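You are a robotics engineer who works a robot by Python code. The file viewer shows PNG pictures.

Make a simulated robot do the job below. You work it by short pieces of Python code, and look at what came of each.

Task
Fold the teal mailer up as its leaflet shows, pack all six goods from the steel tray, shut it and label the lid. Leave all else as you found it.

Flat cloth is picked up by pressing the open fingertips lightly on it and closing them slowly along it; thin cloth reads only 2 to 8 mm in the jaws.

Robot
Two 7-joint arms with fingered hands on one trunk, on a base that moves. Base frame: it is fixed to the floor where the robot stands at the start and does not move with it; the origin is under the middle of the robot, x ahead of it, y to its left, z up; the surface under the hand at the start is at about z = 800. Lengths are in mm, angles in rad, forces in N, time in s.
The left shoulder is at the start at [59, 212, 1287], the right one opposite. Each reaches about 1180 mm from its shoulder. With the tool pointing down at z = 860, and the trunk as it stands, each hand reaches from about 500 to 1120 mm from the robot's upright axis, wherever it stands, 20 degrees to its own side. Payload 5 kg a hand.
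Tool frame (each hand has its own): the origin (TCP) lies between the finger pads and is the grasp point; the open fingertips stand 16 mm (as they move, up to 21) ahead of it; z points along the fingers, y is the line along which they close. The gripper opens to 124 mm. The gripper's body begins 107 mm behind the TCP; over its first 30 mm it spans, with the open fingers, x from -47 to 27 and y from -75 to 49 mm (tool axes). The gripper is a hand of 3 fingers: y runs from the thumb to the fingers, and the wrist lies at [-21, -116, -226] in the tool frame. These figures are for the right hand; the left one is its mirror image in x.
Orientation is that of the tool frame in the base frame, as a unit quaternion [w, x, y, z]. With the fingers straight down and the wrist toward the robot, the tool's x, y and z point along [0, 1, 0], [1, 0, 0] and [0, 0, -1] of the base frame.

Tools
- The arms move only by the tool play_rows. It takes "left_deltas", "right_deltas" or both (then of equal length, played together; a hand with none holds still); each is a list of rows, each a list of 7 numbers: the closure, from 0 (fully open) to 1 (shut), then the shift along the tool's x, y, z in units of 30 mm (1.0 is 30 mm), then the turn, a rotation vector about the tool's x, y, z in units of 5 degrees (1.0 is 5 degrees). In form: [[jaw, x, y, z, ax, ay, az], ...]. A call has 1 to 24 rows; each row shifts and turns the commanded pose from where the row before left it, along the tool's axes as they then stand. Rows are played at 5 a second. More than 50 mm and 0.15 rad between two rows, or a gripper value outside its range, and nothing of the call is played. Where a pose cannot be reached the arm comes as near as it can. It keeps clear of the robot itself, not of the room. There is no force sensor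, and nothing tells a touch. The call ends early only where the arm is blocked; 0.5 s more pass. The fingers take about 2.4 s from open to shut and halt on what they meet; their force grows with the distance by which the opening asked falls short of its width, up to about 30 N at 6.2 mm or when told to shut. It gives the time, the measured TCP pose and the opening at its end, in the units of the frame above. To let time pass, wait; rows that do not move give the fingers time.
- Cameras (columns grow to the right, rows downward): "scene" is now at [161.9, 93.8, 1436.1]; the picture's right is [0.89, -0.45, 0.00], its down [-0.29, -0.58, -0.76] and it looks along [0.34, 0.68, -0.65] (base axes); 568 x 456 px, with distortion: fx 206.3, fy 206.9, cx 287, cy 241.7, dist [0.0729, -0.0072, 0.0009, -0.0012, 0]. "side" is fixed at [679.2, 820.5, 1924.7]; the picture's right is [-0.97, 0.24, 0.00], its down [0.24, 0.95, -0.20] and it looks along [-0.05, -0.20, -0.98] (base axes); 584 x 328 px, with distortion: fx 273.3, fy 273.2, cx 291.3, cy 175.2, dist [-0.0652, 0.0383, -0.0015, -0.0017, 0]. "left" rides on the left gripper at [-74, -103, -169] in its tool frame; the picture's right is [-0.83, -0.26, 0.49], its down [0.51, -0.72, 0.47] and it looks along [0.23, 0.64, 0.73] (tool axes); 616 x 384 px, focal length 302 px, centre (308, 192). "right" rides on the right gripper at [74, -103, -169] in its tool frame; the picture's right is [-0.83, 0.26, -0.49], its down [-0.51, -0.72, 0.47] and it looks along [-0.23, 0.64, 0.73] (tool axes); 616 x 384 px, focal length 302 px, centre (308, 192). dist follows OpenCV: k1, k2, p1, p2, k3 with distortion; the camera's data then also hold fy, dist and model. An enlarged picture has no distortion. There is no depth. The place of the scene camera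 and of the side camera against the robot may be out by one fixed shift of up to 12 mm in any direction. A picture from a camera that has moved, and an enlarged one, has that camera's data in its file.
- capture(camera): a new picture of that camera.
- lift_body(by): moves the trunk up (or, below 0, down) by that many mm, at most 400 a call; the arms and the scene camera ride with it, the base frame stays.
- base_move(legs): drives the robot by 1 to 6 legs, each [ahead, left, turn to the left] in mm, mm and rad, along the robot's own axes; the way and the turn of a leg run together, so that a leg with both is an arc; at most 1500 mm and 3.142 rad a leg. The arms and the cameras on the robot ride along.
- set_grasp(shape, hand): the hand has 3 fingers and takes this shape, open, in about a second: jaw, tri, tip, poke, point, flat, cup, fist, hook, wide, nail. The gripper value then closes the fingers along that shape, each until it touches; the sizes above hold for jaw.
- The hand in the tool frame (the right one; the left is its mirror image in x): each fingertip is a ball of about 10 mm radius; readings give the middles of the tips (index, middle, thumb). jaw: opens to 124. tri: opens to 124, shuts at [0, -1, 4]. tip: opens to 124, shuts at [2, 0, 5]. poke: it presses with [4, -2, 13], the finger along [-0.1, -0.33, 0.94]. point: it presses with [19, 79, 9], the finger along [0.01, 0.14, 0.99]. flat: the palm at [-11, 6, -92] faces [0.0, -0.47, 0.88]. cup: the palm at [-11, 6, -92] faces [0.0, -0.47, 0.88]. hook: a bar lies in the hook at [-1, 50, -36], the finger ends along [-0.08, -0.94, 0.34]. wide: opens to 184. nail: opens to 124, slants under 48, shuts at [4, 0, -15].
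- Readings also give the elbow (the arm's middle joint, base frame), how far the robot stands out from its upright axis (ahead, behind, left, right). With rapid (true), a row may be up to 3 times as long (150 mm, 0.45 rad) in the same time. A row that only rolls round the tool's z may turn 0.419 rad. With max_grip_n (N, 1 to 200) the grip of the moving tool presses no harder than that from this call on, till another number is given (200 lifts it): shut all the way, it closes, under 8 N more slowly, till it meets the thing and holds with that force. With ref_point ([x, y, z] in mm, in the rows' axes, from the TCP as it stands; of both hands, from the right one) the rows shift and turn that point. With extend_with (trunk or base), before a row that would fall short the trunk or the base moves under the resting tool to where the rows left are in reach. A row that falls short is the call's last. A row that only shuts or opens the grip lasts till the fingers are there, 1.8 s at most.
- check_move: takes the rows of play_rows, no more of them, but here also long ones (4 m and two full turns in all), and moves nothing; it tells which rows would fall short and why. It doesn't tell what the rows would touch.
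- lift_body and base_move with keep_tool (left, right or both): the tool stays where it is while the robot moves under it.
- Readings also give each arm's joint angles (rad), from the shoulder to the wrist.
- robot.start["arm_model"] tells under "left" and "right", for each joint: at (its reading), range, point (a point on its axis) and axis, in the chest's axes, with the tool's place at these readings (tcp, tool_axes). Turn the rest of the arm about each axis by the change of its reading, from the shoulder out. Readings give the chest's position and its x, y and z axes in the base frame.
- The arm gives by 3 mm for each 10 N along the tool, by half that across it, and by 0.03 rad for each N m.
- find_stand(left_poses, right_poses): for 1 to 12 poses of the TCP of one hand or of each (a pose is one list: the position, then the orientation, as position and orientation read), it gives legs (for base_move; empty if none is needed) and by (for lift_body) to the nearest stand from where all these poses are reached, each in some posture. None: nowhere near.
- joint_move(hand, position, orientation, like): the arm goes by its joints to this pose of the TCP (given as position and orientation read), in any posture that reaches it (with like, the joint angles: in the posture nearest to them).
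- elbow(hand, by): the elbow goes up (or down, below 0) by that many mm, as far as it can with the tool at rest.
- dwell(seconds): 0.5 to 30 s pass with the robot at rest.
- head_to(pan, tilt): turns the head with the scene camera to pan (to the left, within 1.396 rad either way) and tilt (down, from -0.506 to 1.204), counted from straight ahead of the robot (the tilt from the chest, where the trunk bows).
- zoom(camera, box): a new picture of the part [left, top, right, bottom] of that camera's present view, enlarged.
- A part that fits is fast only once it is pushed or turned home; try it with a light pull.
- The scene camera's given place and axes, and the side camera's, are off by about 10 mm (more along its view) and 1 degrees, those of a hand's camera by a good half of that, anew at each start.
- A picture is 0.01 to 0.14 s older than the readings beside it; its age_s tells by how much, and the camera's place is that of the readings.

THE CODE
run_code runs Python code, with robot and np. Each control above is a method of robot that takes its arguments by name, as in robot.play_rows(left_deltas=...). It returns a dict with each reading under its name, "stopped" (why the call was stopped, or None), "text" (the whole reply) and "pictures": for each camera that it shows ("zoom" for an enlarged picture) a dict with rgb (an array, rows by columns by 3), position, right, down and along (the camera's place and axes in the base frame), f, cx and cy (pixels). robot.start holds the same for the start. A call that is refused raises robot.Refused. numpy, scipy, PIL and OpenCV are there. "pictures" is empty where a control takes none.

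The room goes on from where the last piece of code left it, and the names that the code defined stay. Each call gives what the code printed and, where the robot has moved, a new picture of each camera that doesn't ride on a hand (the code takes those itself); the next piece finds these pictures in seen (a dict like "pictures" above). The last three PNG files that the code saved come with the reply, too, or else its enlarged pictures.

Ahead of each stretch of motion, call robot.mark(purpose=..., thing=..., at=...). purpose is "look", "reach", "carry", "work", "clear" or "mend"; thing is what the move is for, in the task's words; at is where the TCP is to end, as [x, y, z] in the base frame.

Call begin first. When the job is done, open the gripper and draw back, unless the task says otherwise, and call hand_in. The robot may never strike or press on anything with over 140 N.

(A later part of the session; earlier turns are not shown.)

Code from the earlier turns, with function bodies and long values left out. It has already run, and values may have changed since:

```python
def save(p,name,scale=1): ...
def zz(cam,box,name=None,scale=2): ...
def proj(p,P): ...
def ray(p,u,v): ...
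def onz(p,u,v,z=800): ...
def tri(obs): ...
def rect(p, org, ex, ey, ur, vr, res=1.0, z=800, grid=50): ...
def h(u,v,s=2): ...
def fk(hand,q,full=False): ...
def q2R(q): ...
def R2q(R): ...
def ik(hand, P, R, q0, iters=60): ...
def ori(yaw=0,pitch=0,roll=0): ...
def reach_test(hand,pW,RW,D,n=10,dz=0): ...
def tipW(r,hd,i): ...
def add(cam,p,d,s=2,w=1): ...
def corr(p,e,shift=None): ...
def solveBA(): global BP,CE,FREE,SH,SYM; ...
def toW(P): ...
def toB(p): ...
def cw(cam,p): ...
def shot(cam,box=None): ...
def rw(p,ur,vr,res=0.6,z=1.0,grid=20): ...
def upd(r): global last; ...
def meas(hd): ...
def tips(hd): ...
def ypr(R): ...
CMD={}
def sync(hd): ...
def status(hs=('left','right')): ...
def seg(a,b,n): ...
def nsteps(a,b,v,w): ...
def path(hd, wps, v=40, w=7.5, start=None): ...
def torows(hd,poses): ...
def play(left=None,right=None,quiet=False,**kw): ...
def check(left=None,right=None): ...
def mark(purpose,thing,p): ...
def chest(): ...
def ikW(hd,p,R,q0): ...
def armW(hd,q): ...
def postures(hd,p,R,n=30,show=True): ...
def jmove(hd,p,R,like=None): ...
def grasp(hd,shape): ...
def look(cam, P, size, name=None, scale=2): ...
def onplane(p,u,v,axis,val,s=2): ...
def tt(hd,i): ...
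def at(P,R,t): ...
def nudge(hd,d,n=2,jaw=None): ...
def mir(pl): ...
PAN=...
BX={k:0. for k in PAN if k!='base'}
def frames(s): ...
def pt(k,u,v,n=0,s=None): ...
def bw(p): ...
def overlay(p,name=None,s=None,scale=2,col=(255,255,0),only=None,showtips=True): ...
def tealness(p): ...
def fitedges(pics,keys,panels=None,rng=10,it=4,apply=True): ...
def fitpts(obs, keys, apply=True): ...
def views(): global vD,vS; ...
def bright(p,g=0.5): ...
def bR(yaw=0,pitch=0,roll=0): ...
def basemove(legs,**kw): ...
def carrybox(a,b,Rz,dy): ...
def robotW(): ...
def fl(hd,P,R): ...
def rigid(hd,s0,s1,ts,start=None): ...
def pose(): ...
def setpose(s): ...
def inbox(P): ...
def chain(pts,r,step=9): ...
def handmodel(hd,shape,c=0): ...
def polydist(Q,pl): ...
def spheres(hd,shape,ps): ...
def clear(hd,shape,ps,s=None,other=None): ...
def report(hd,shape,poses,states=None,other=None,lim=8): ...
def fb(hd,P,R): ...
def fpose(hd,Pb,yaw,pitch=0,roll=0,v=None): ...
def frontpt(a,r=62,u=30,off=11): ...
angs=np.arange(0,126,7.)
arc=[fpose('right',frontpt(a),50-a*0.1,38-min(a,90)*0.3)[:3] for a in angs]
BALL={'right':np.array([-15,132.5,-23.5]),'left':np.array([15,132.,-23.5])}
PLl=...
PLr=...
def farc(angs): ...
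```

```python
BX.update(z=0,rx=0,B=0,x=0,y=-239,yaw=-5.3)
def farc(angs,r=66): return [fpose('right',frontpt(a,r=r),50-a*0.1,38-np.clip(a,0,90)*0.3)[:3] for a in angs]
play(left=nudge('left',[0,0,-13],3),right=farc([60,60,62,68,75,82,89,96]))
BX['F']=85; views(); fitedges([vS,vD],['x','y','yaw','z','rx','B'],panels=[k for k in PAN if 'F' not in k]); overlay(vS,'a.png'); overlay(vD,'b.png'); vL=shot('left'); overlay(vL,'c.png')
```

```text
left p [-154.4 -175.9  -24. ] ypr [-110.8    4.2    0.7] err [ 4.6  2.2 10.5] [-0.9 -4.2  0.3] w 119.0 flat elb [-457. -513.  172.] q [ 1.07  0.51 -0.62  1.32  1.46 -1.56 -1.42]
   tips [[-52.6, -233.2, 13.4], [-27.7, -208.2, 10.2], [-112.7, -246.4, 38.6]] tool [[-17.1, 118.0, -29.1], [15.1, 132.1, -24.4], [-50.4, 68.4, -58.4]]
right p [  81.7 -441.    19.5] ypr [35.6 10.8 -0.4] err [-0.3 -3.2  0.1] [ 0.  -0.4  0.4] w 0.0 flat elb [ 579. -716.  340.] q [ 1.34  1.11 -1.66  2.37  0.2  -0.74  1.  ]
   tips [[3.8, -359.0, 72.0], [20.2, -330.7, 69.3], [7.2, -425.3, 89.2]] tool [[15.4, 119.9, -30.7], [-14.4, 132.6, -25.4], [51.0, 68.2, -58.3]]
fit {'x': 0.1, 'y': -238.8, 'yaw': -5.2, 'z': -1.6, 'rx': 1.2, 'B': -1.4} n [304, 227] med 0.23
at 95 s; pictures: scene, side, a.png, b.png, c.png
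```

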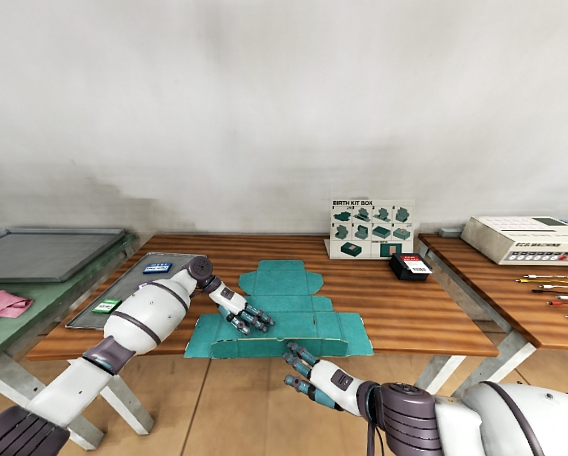

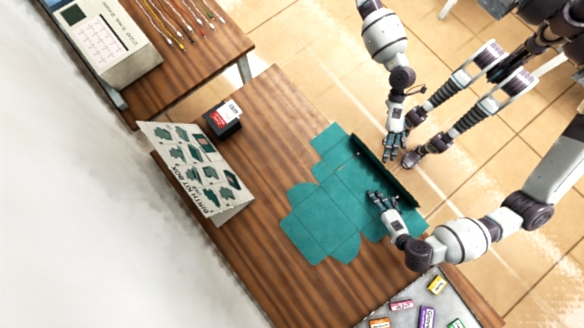

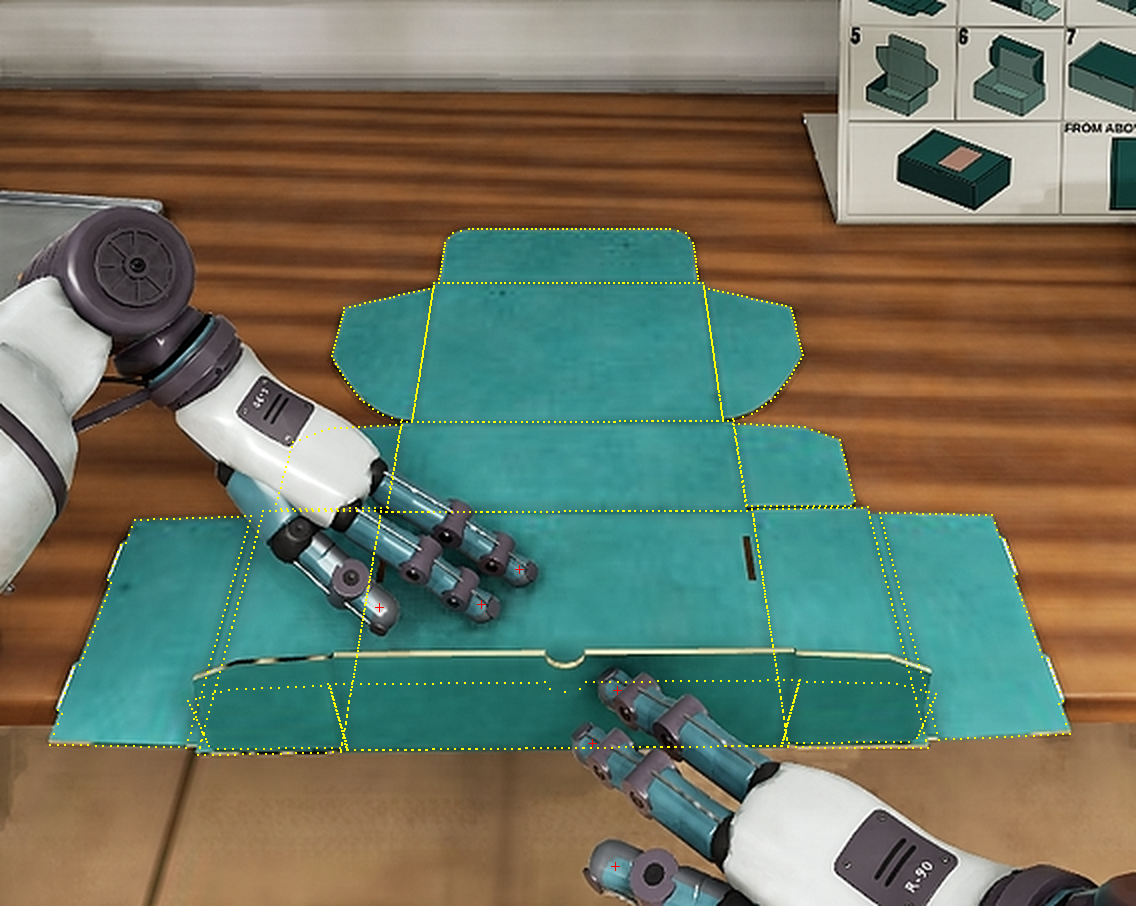

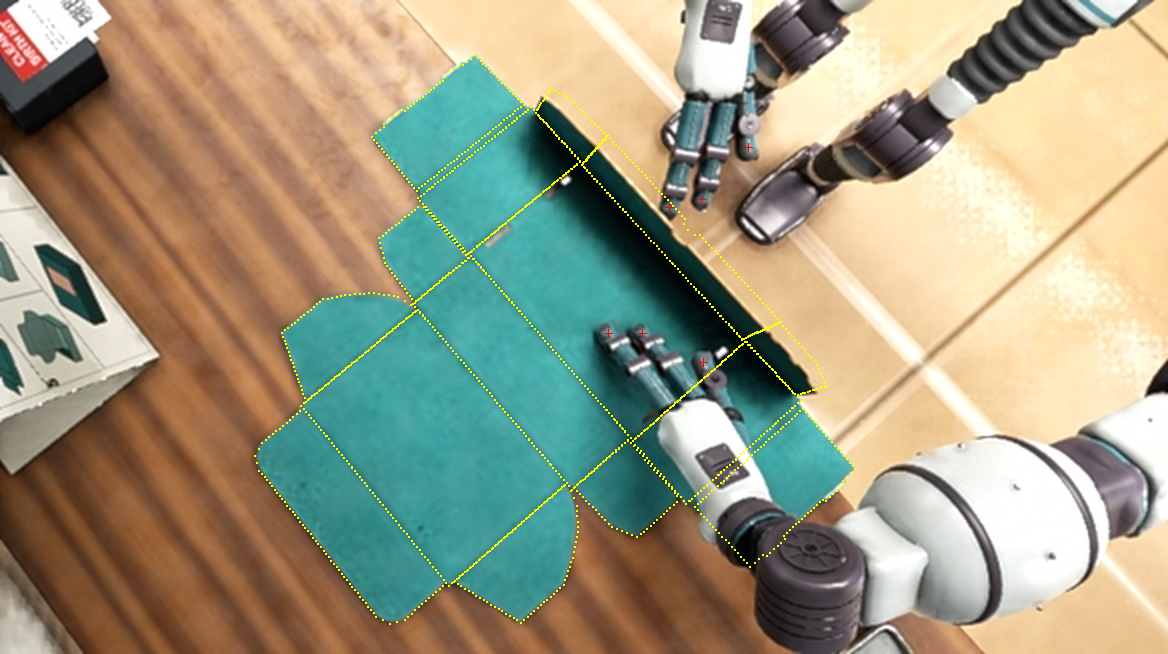

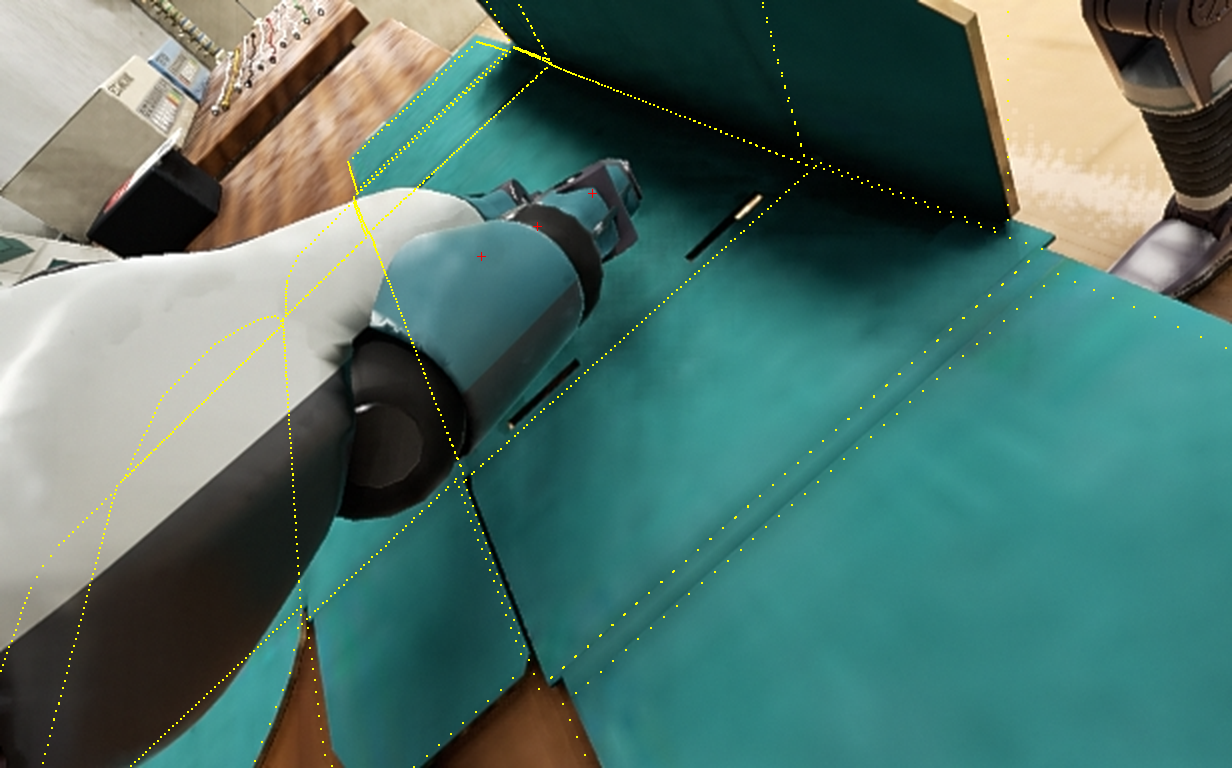

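```python
BX.update(z=0,rx=0,B=0)
fitpts([(vS,'F',(-125,-162),(333,654)),(vS,'F',(125,-162),(795,651)),(vS,'eFL',(-202,-144),(194,679)),(vS,'eFR',(202,-144),(931,671))],['F','eFL','eFR'])
play(right=farc([88,79,70,64]))
views(); overlay(vS,'a.png'); overlay(vD,'b.png')
```

```text
fit {'F': 94.1, 'eFL': -0.6, 'eFR': -0.1} res [-0.5  0.2  0.4 -0.3 -0.9 -0.3  0.4 -0.1]
right p [  81.1 -462.1  -10. ] ypr [38.8 18.7 -0. ] err [ 0.3  0.4 -0.6] [-0.  -0.1  0.3] w 0.0 flat elb [ 588. -763.  324.] q [ 1.15  1.16 -1.6   2.33 -0.14 -0.56  1.14]
   tips [[4.1, -390.9, 57.6], [19.6, -361.6, 58.1], [12.6, -458.3, 67.1]] tool [[15.4, 119.9, -30.7], [-15.0, 132.5, -27.0], [51.0, 68.2, -58.3]]
at 98 s; pictures: scene, side, a.png, b.png
```

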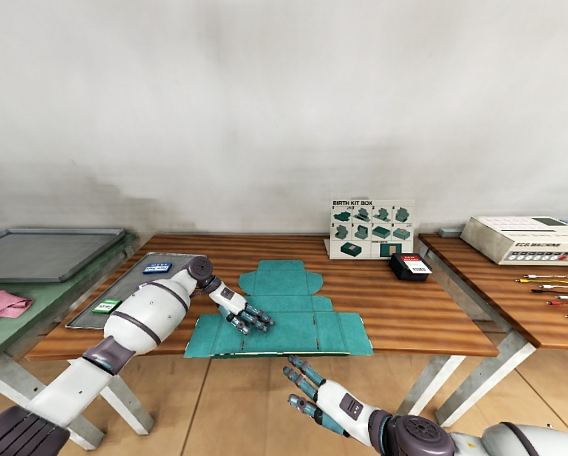

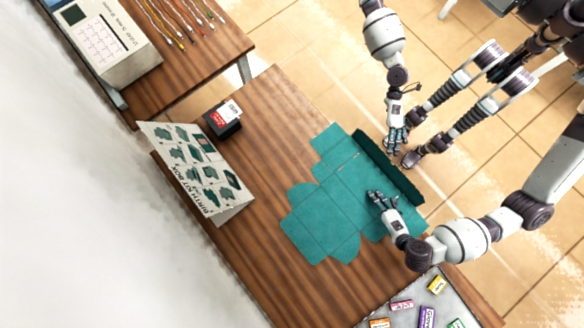

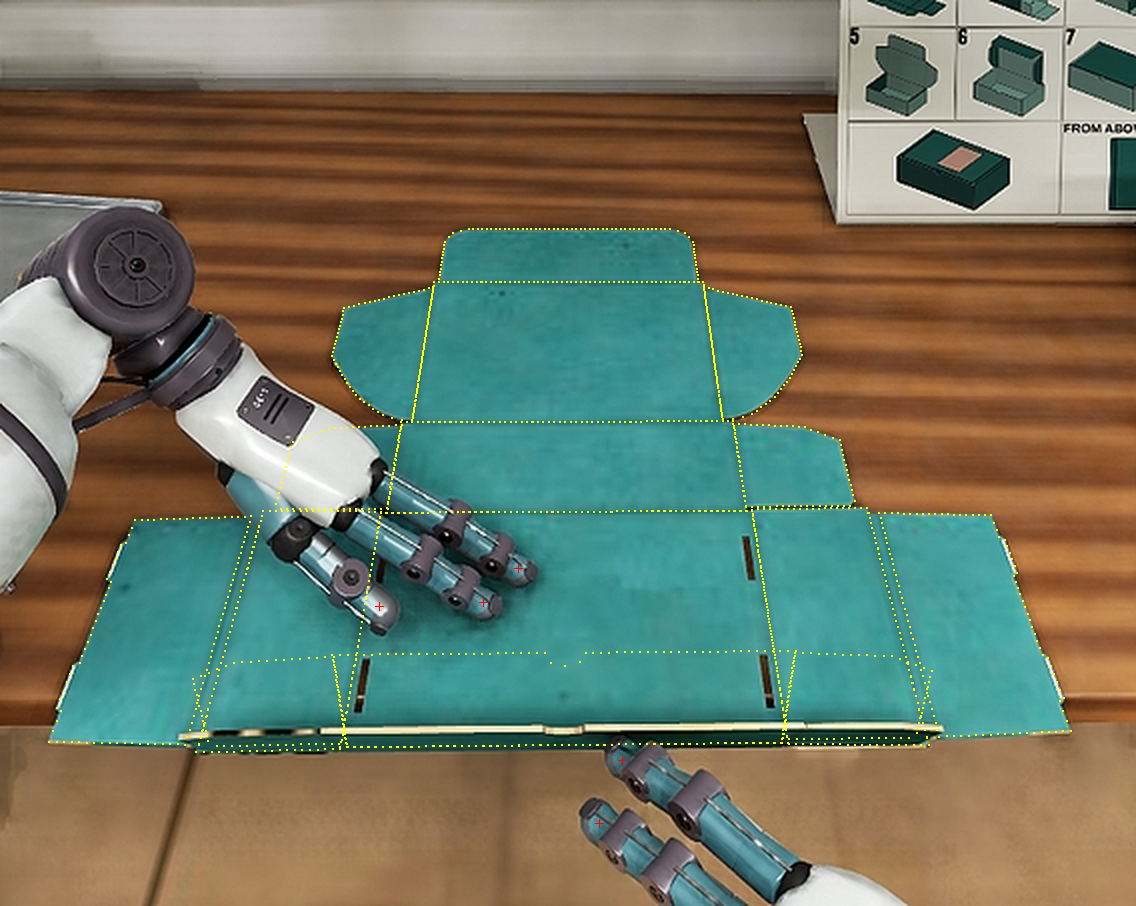

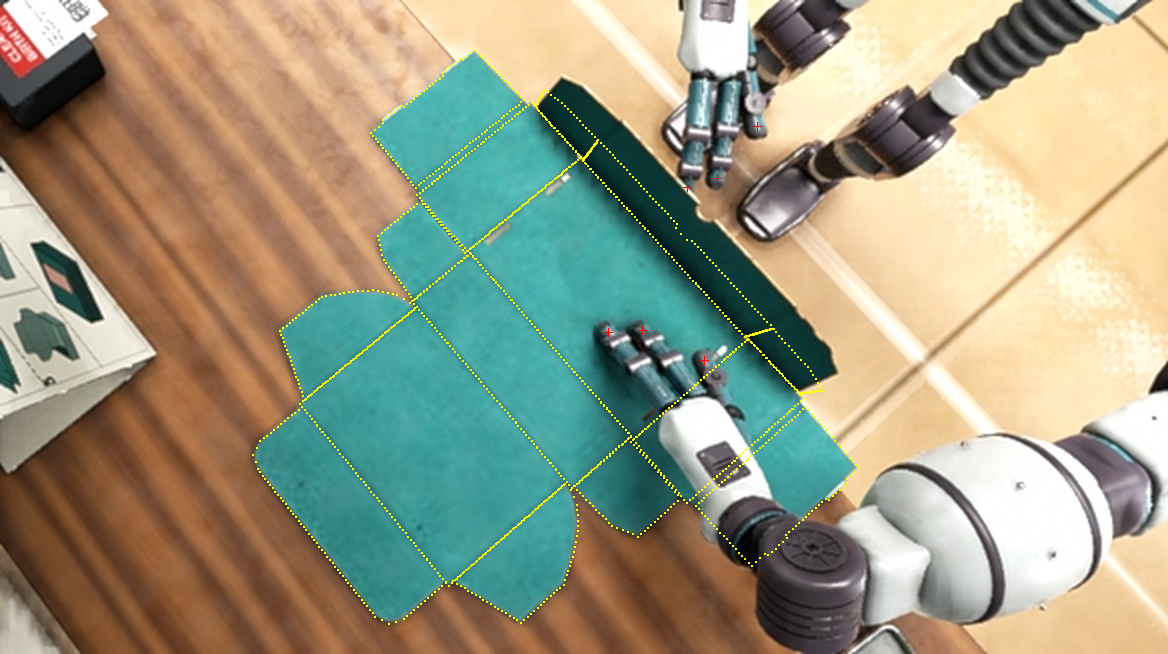

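```python
fitpts([(vS,'F',(-125,-162),(318,731)),(vS,'F',(125,-162),(808,727)),(vD,'eFR',(202,-144),(563,77)),(vD,'eFL',(-202,-144),(835,372))],['F'])
play(right=farc([56,48,40]))
views(); fitedges([vS,vD],['F'],panels=['F','eFL','eFR'],rng=25,apply=False); overlay(vS,'a.png'); overlay(vD,'b.png')
```

```text
fit {'F': 67.2} res [ 1.2 -1.1 -1.3 -1.6  0.4 -2.7  6.1 -0.2]
right p [  77.9 -469.8  -44.2] ypr [40.8 25.9 -0.1] err [0.6 1.9 0. ] [-0.  -0.1 -0.1] w 0.0 flat elb [ 583. -798.  292.] q [ 0.91  1.15 -1.46  2.24 -0.54 -0.41  1.38]
   tips [[4.5, -408.4, 35.8], [18.8, -379.6, 35.5], [15.8, -476.1, 38.0]] tool [[15.4, 119.9, -30.7], [-14.2, 131.0, -24.9], [51.0, 68.2, -58.3]]
fit {'F': -0.9} n [74] med 0.42
at 99 s; pictures: scene, side, a.png, b.png
```

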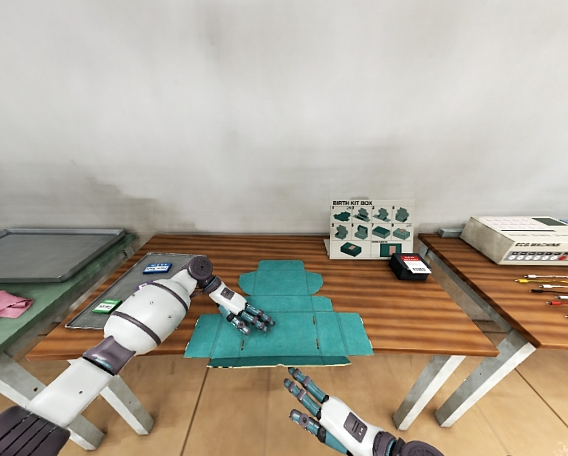

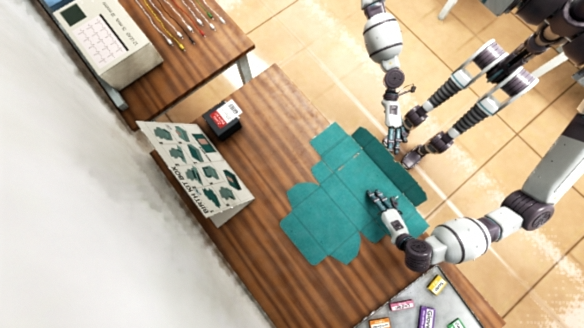

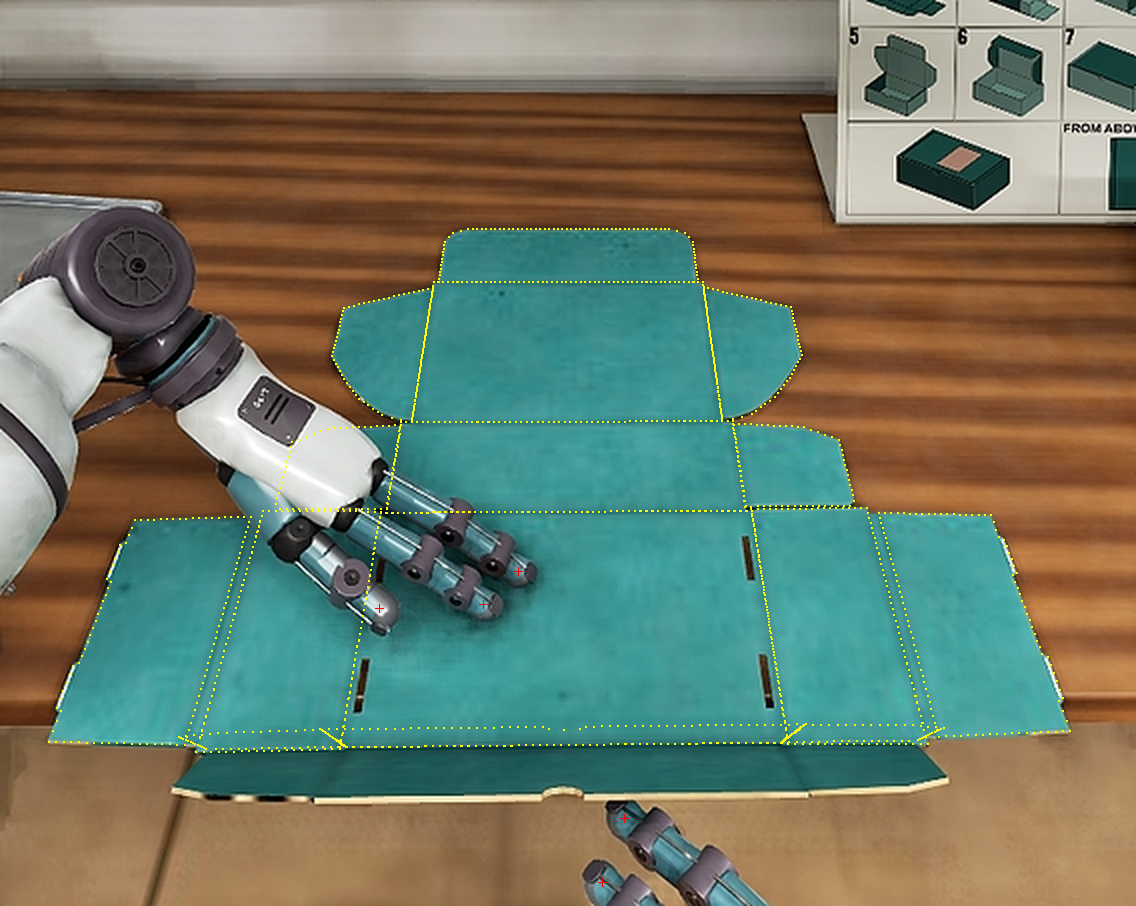

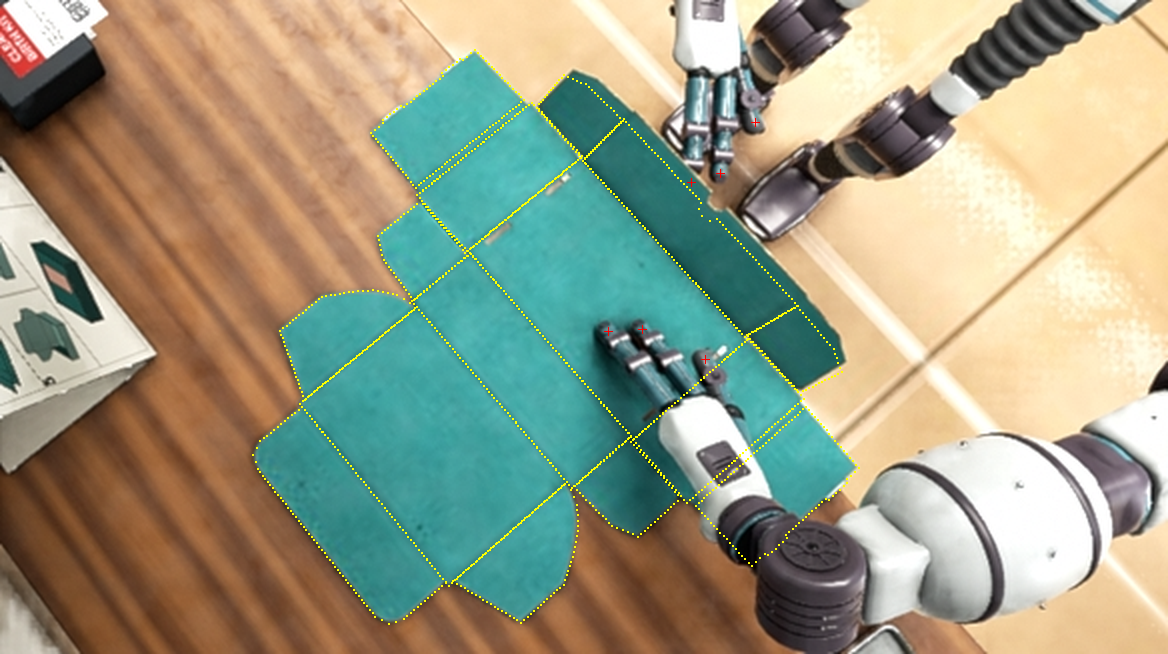

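```python
fitpts([(vS,'F',(-125,-162),(315,800)),(vS,'F',(125,-162),(808,794)),(vS,'eFL',(-202,-144),(173,790)),(vS,'eFR',(202,-144),(947,780)),(vD,'eFR',(202,-144),(572,70)),(vD,'eFL',(-202,-144),(845,362))],['F'])
R,t=frames(BX)['F']; print((tips('right')-t)@R)
z=look('right',tips('right')[1],200,'a.png'); z=look('scene',tips('right')[1],120,'b.png')
```

```text
fit {'F': 45.0} res [-0.4 -0.6  0.9 -0.5 -0.6 -0.3  1.  -0.5  2.6 -2.1  3.7 -1.3]
[[  19.67 -167.49  -37.35]
 [  31.26 -146.08  -16.37]
 [  36.98 -215.89  -82.73]]
at 99 s; pictures: a.png, b.png
```

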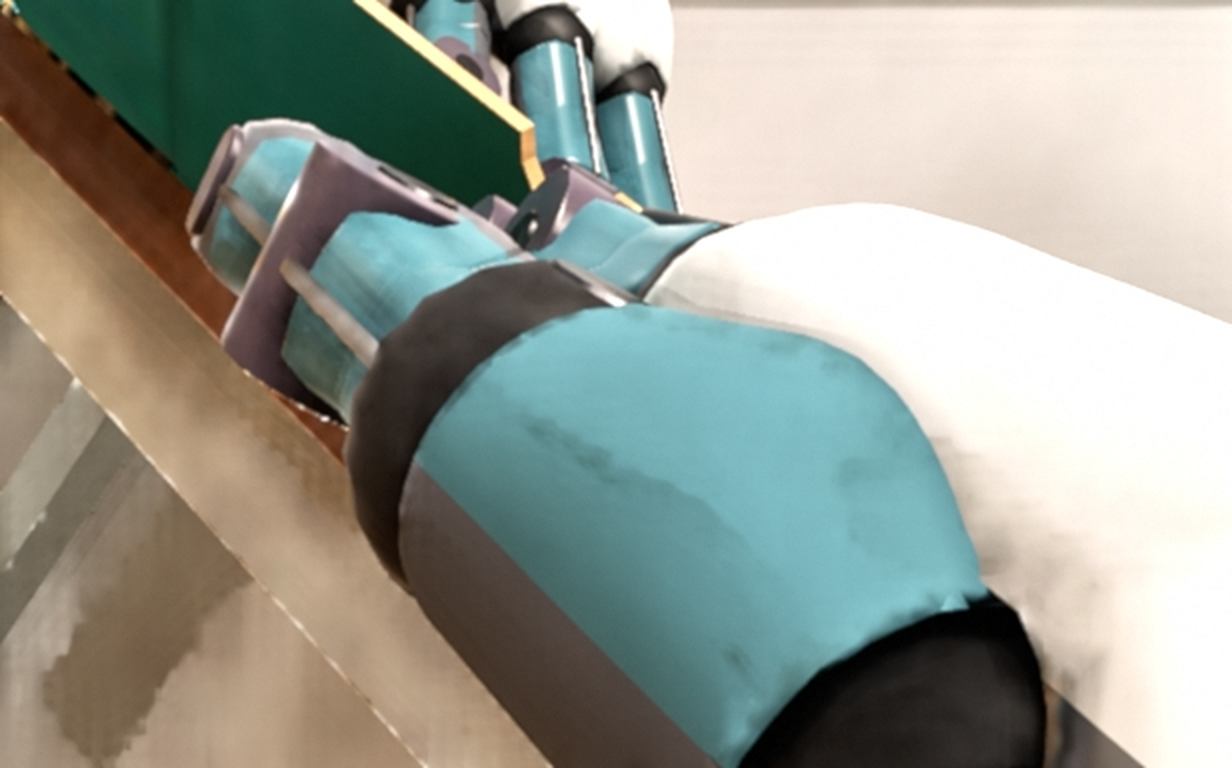

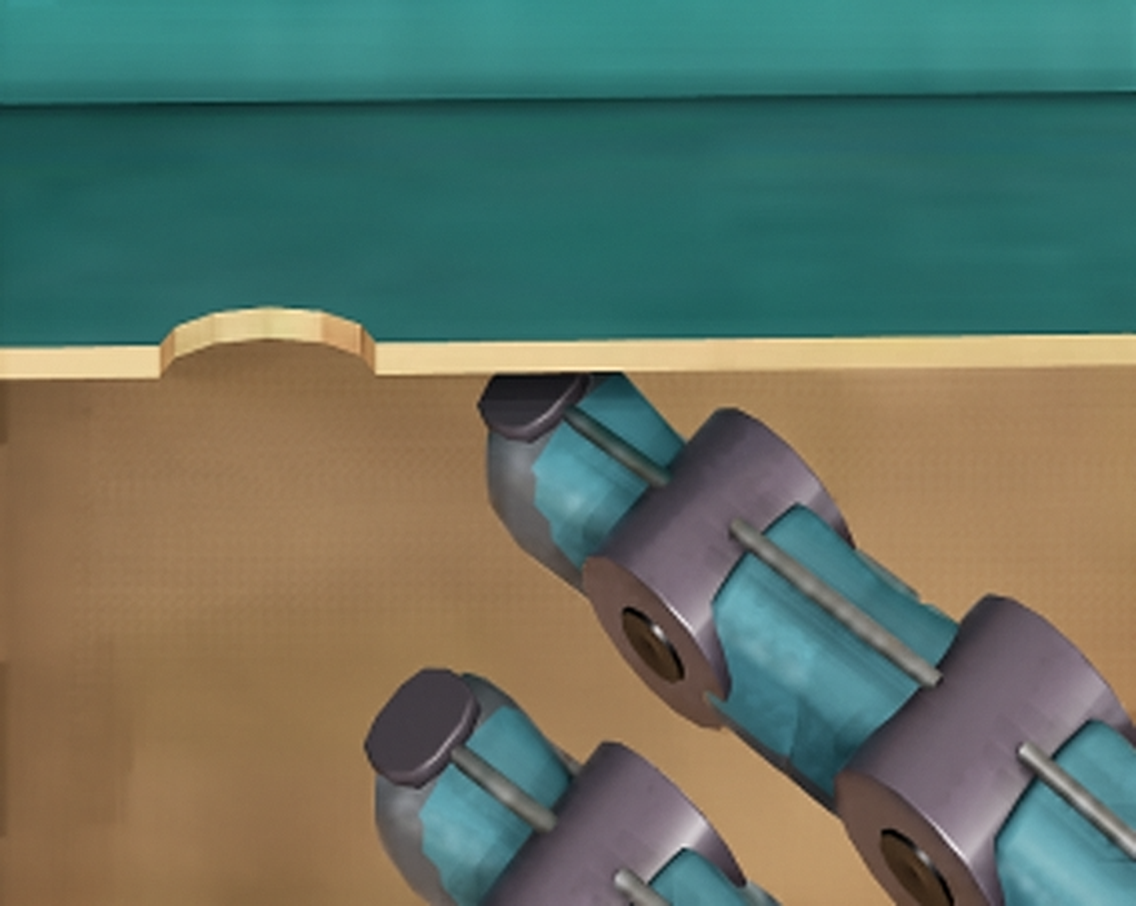

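```python
play(right=farc([33,26]))
def fitF():
    views()
    return vS
views(); overlay(vS,'a.png'); z=look('scene',tips('right')[1],120,'b.png')
```

```text
right p [  74.2 -471.9  -67.1] ypr [42.2 30.3  0. ] err [-0.6  0.3 -0.2] [ 0.   0.1 -0.1] w 0.0 flat elb [ 571. -826.  265.] q [ 0.73  1.12 -1.3   2.16 -0.85 -0.3   1.6 ]
   tips [[3.7, -416.9, 19.8], [17.3, -387.7, 20.4], [16.6, -484.2, 17.7]] tool [[15.4, 119.9, -30.7], [-14.2, 131.0, -24.9], [51.0, 68.2, -58.3]]
at 100 s; pictures: scene, side, a.png, b.png
```

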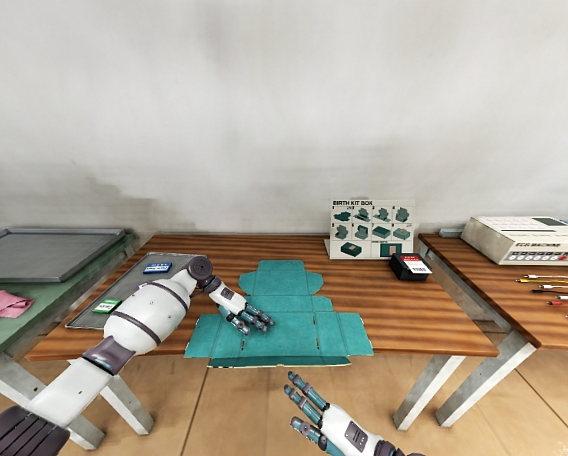

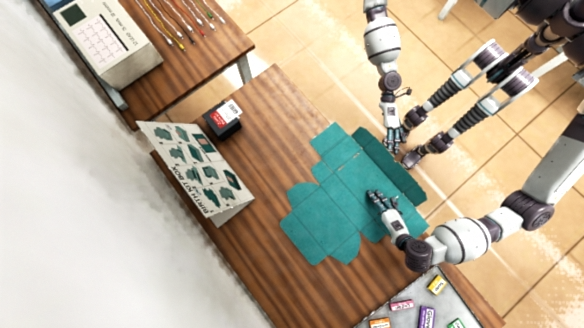

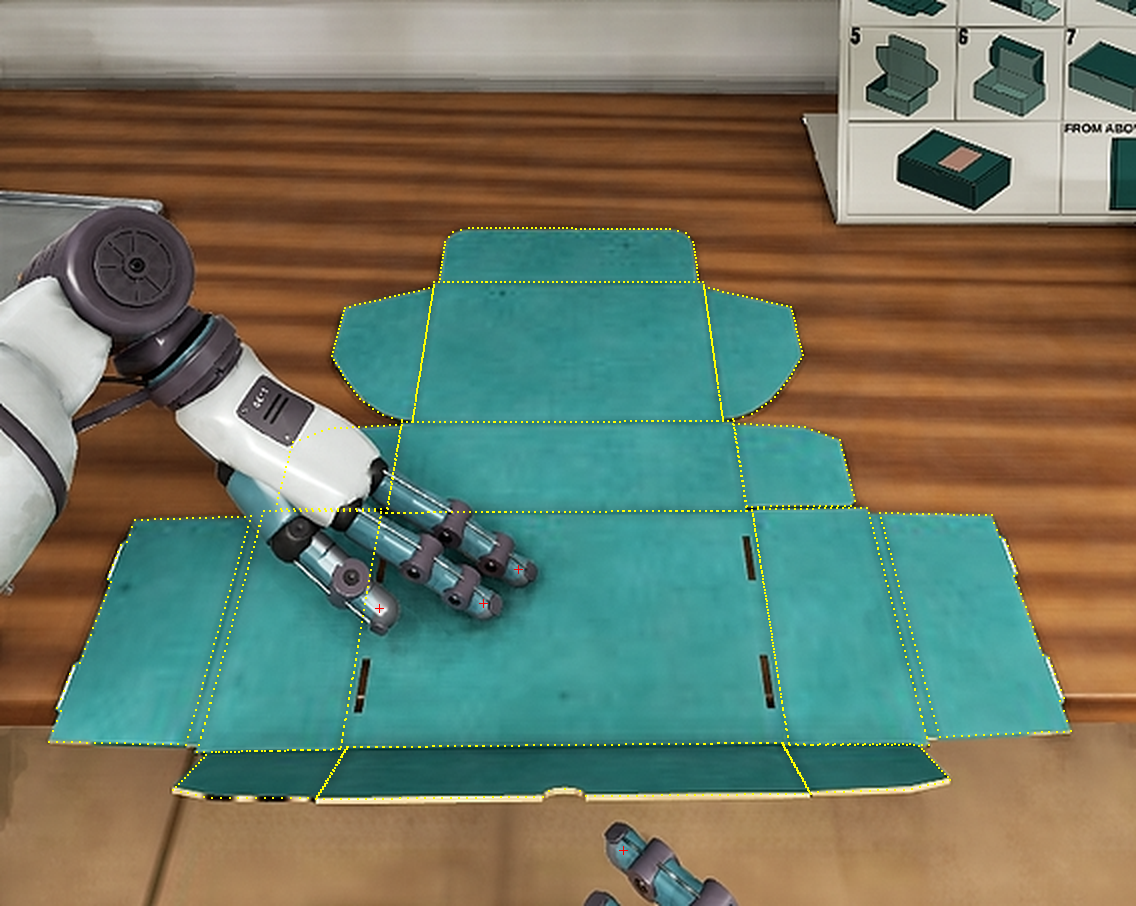

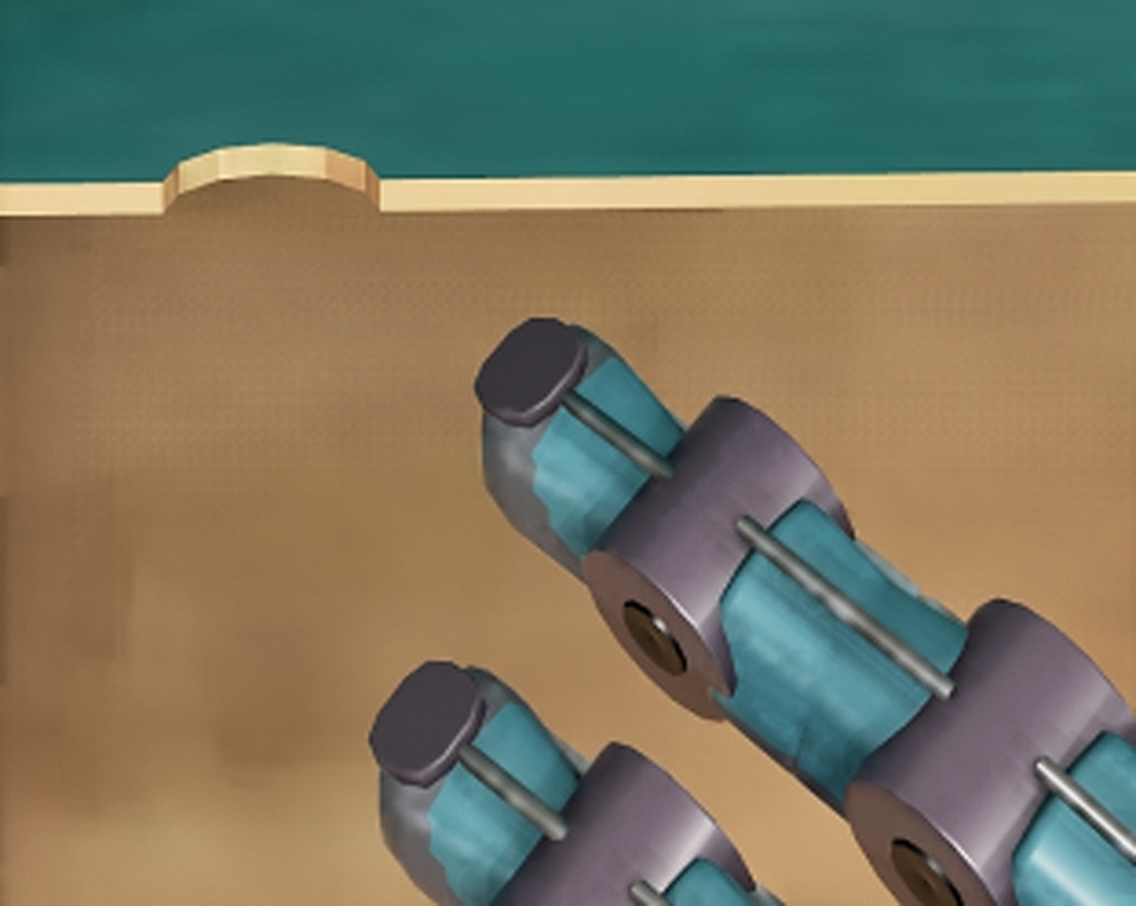

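```python
def farc(angs,r=64): return [fpose('right',frontpt(a,r=r),50-min(a,120)*0.1,38-np.clip(a,0,120)*0.3)[:3] for a in angs]
PLl=path('left',[(CMD['left'][0]+[0,0,26],None,None,13),fpose('left',[-36,62,15],-105,v=20),fpose('left',[-36,62,-8],-105,v=8)])
angs=np.r_[np.arange(46,141,9.),143]
report('right','flat',farc(angs),[{'F':a} for a in angs],other=('left','flat',[PLl[-1]])); report('left','flat',[PLl[-1]]*len(angs),[{'F':a} for a in angs])
mark('work','front wall of the mailer',farc([143])[0][0])
play(left=PLl,right=farc([26]*(len(PLl)-2)+[32,38])+farc(angs))
BX['F']=140; views(); overlay(vS,'a.png'); overlay(vD,'b.png')
```

```text
right 12 rows: mid-F -3@11
left 12 rows: mid-table -20@0, idx-table -14@0, idx-base -10@0, mid-base -9@0, mid-B 3@0
left p [-154.9 -143.   -23.2] ypr [-109.7    3.4    0.8] err [ 4.3 -0.6  8.3] [-0.4 -3.5  0.5] w 0.1 flat elb [-435. -490.  186.] q [ 1.13  0.47 -0.63  1.2   1.43 -1.57 -1.46]
   tips [[-50.3, -198.0, 13.4], [-26.9, -172.0, 9.9], [-111.1, -213.1, 38.4]] tool [[-16.2, 119.0, -29.8], [16.1, 132.0, -25.0], [-50.4, 68.4, -58.4]]
right p [  84.5 -397.4   21.6] ypr [33.7  2.3 -0.3] err [-0.9 -0.8  1.4] [ 0.4 -0.1  0.8] w 0.0 flat elb [ 563. -657.  364.] q [ 1.52  1.02 -1.72  2.27  0.5  -0.84  0.91]
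   tips [[5.8, -307.4, 57.0], [24.6, -280.2, 52.9], [5.4, -371.1, 82.3]] tool [[15.4, 119.9, -30.7], [-15.2, 131.9, -25.9], [51.0, 68.2, -58.3]]
at 104 s; pictures: scene, side, a.png, b.png
```

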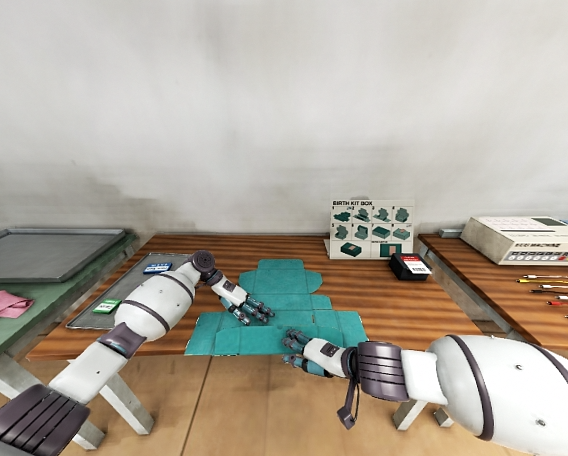

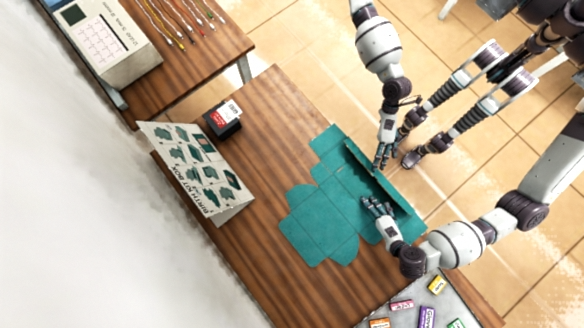

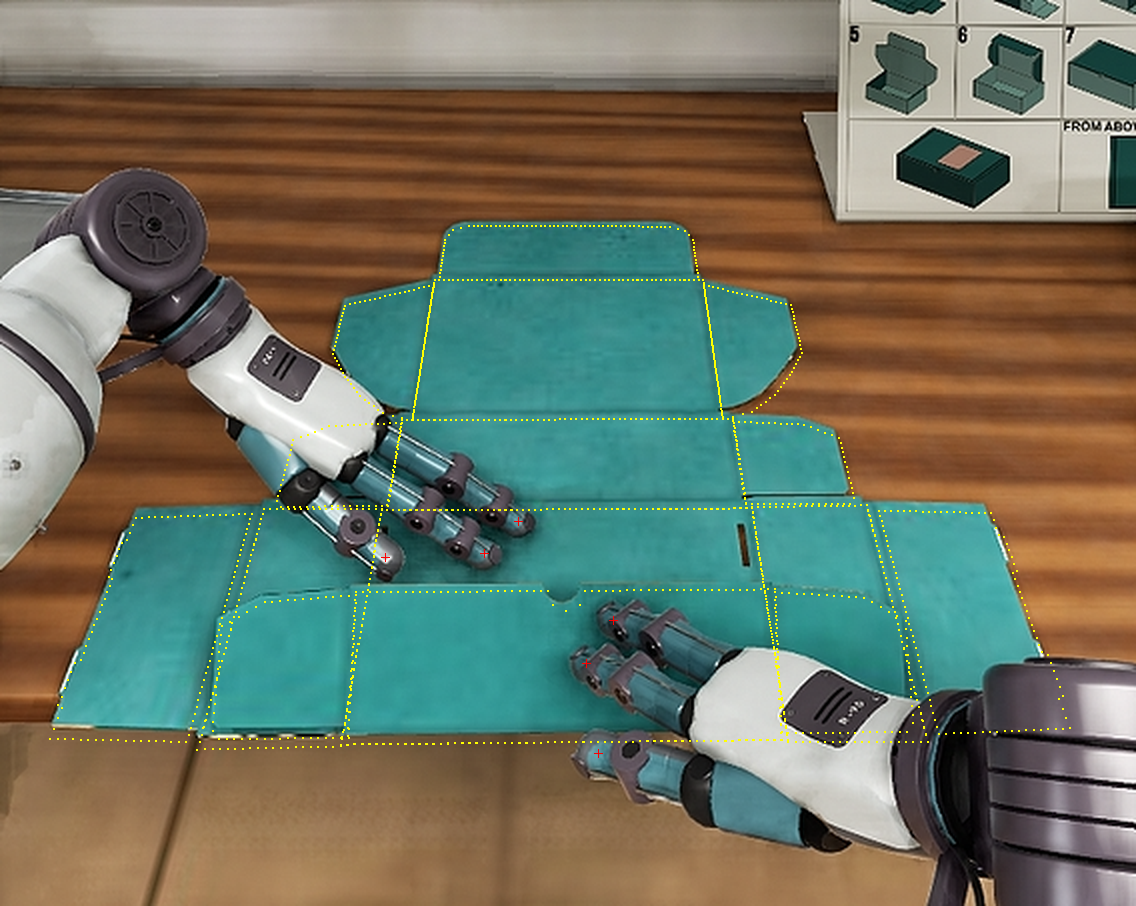

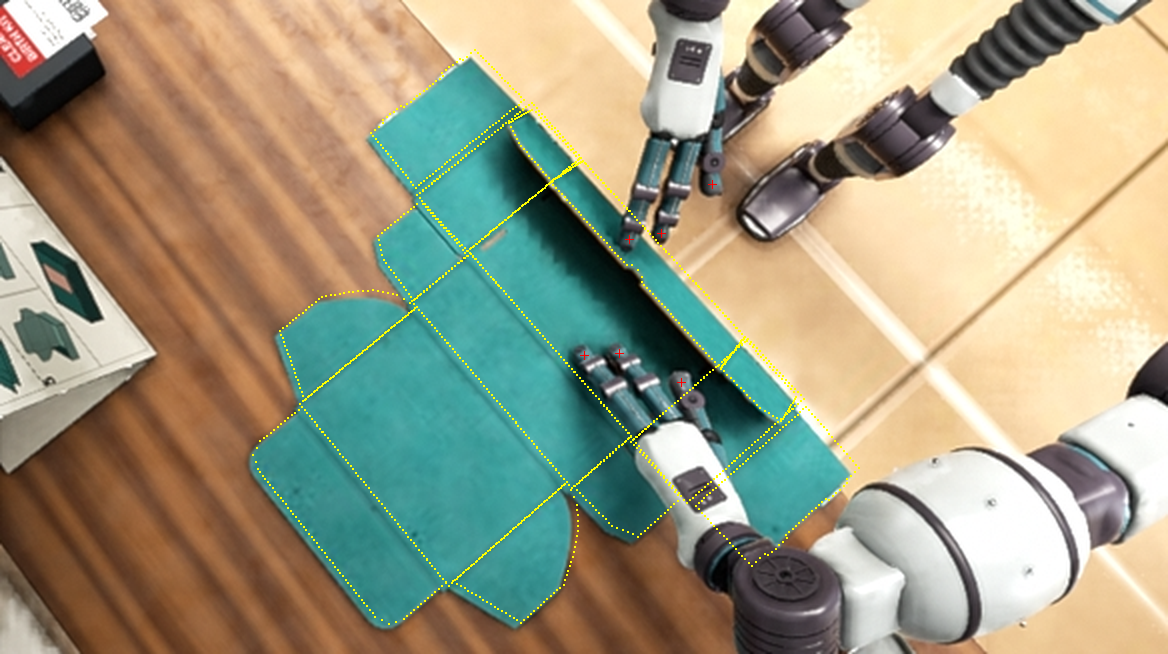

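```python
flatp=[k for k in PAN if 'F' not in k]
fitedges([vS,vD],['x','y','yaw'],panels=flatp,rng=14)
fitpts([(vS,'F',(-125,-162),(352,586)),(vS,'F',(125,-162),(772,584)),(vS,'eFL',(-202,-144),(217,616)),(vD,'eFR',(178,-157),(512,133)),(vD,'eFL',(-178,-157),(765,411))],['F'])
mark('clear','front wall of the mailer',farc([65])[0][0])
play(right=farc([133,122,111,100,90,80,70,62]))
views(); BX['F']=80; overlay(vS,'a.png'); overlay(vD,'b.png')
```

```text
fit {'x': -1.5, 'y': -230.4, 'yaw': -5.2} n [268, 300] med 0.51
fit {'F': 131.7} res [-1.5 -1.9  0.1 -2.3 -0.7  0.2  9.   9.  -0.6 -1.7]
right p [  78.6 -455.1  -14.6] ypr [38.4 19.3  0. ] err [-0.1 -0.8 -0.8] [-0.1 -0.  -0.2] w 0.0 flat elb [ 587. -757.  322.] q [ 1.16  1.15 -1.61  2.31 -0.17 -0.55  1.18]
   tips [[2.6, -383.9, 54.0], [18.4, -355.1, 50.9], [10.7, -451.4, 63.0]] tool [[15.4, 119.9, -30.7], [-14.9, 130.9, -23.5], [51.0, 68.2, -58.3]]
at 106 s; pictures: scene, side, a.png, b.png
```

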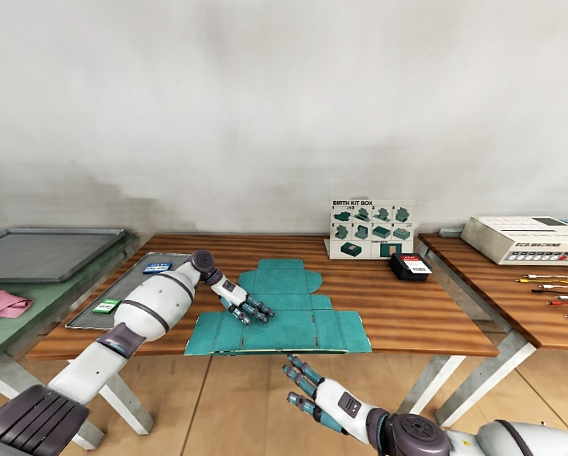

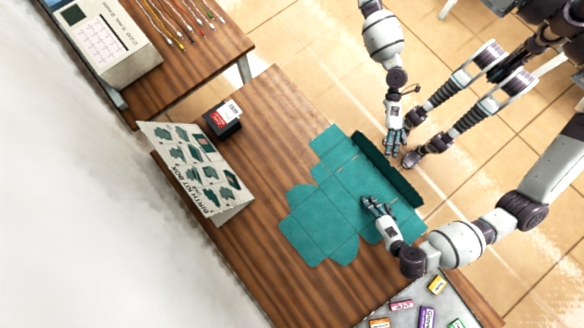

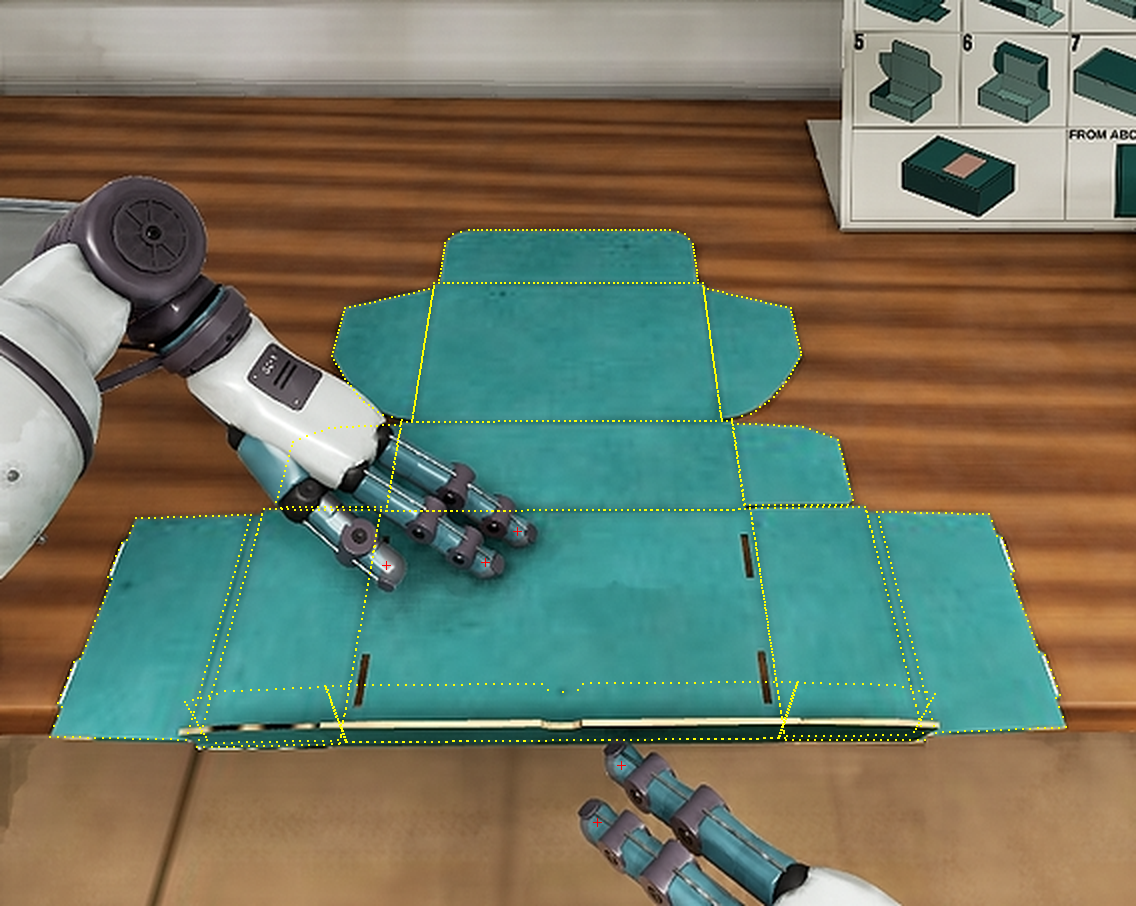

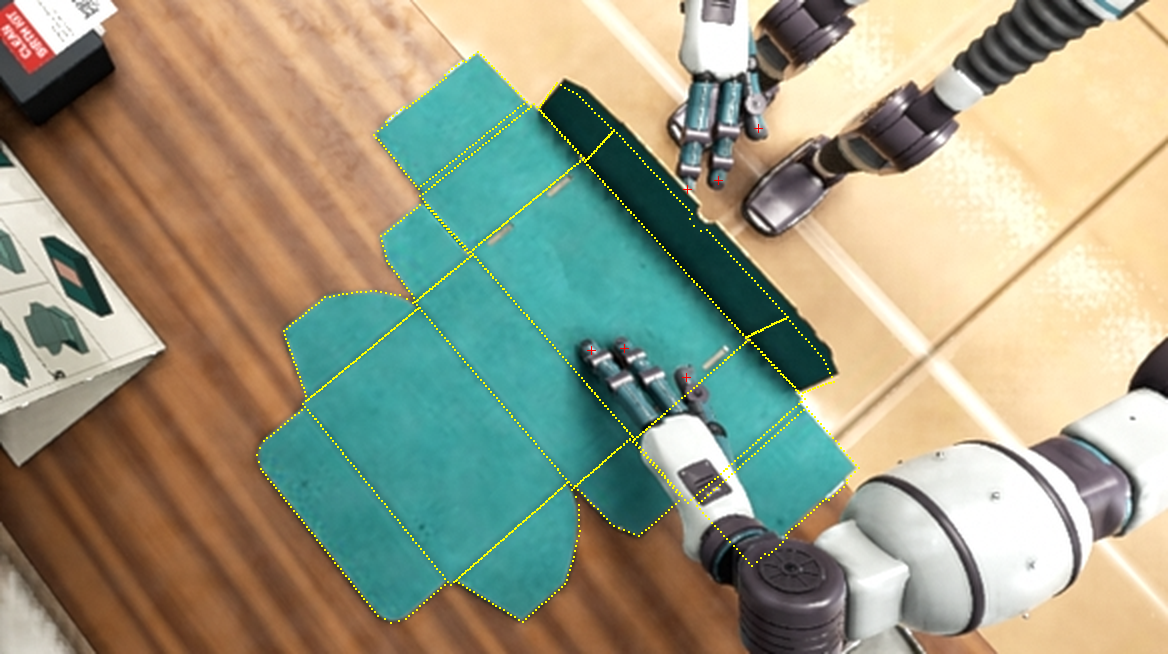

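```python
fitpts([(vS,'F',(-125,-162),(317,725)),(vS,'F',(125,-162),(805,721)),(vS,'eFL',(-202,-144),(180,732)),(vS,'eFR',(202,-144),(938,724))],['F'])
R,t=frames(BX)['F']; print((tips('right')-t)@R); print(inbox(tips('left')))
def farc(angs,r=64): return [fpose('right',frontpt(a,r=r,off=11.5),50-min(a,120)*0.1,38-np.clip(a,0,120)*0.3)[:3] for a in angs]
angs=np.r_[np.arange(70,165,9.),167,172]
lm=(*meas('left'),0)
report('right','flat',farc(angs),[{'F':a} for a in angs],other=('left','flat',[lm]),lim=15); report('left','flat',[lm]*len(angs),[{'F':a} for a in angs],lim=15)
```

```text
fit {'F': 66.4} res [ 1.1  0.1 -1.6 -0.1 -0.9  0.1  0.8 -0. ]
[[  18.05 -158.28  -44.33]
 [  31.18 -143.3   -17.99]
 [  32.25 -193.13 -101.66]]
[[ -51.54   28.99   14.13]
 [ -32.04   55.85   10.02]
 [-110.76    8.51   39.07]]
right 13 rows: mid-F -2@8, mid-base 7@12, idx-F 8@12, mid-table 9@12, idx-base 13@12, idx-table 15@12
left 13 rows: mid-base -5@0, mid-table -3@0, idx-base 0@0, th-F 2@10, idx-table 2@0, th-eFL 10@10
at 106 s; pictures: none, as the robot has not moved
```

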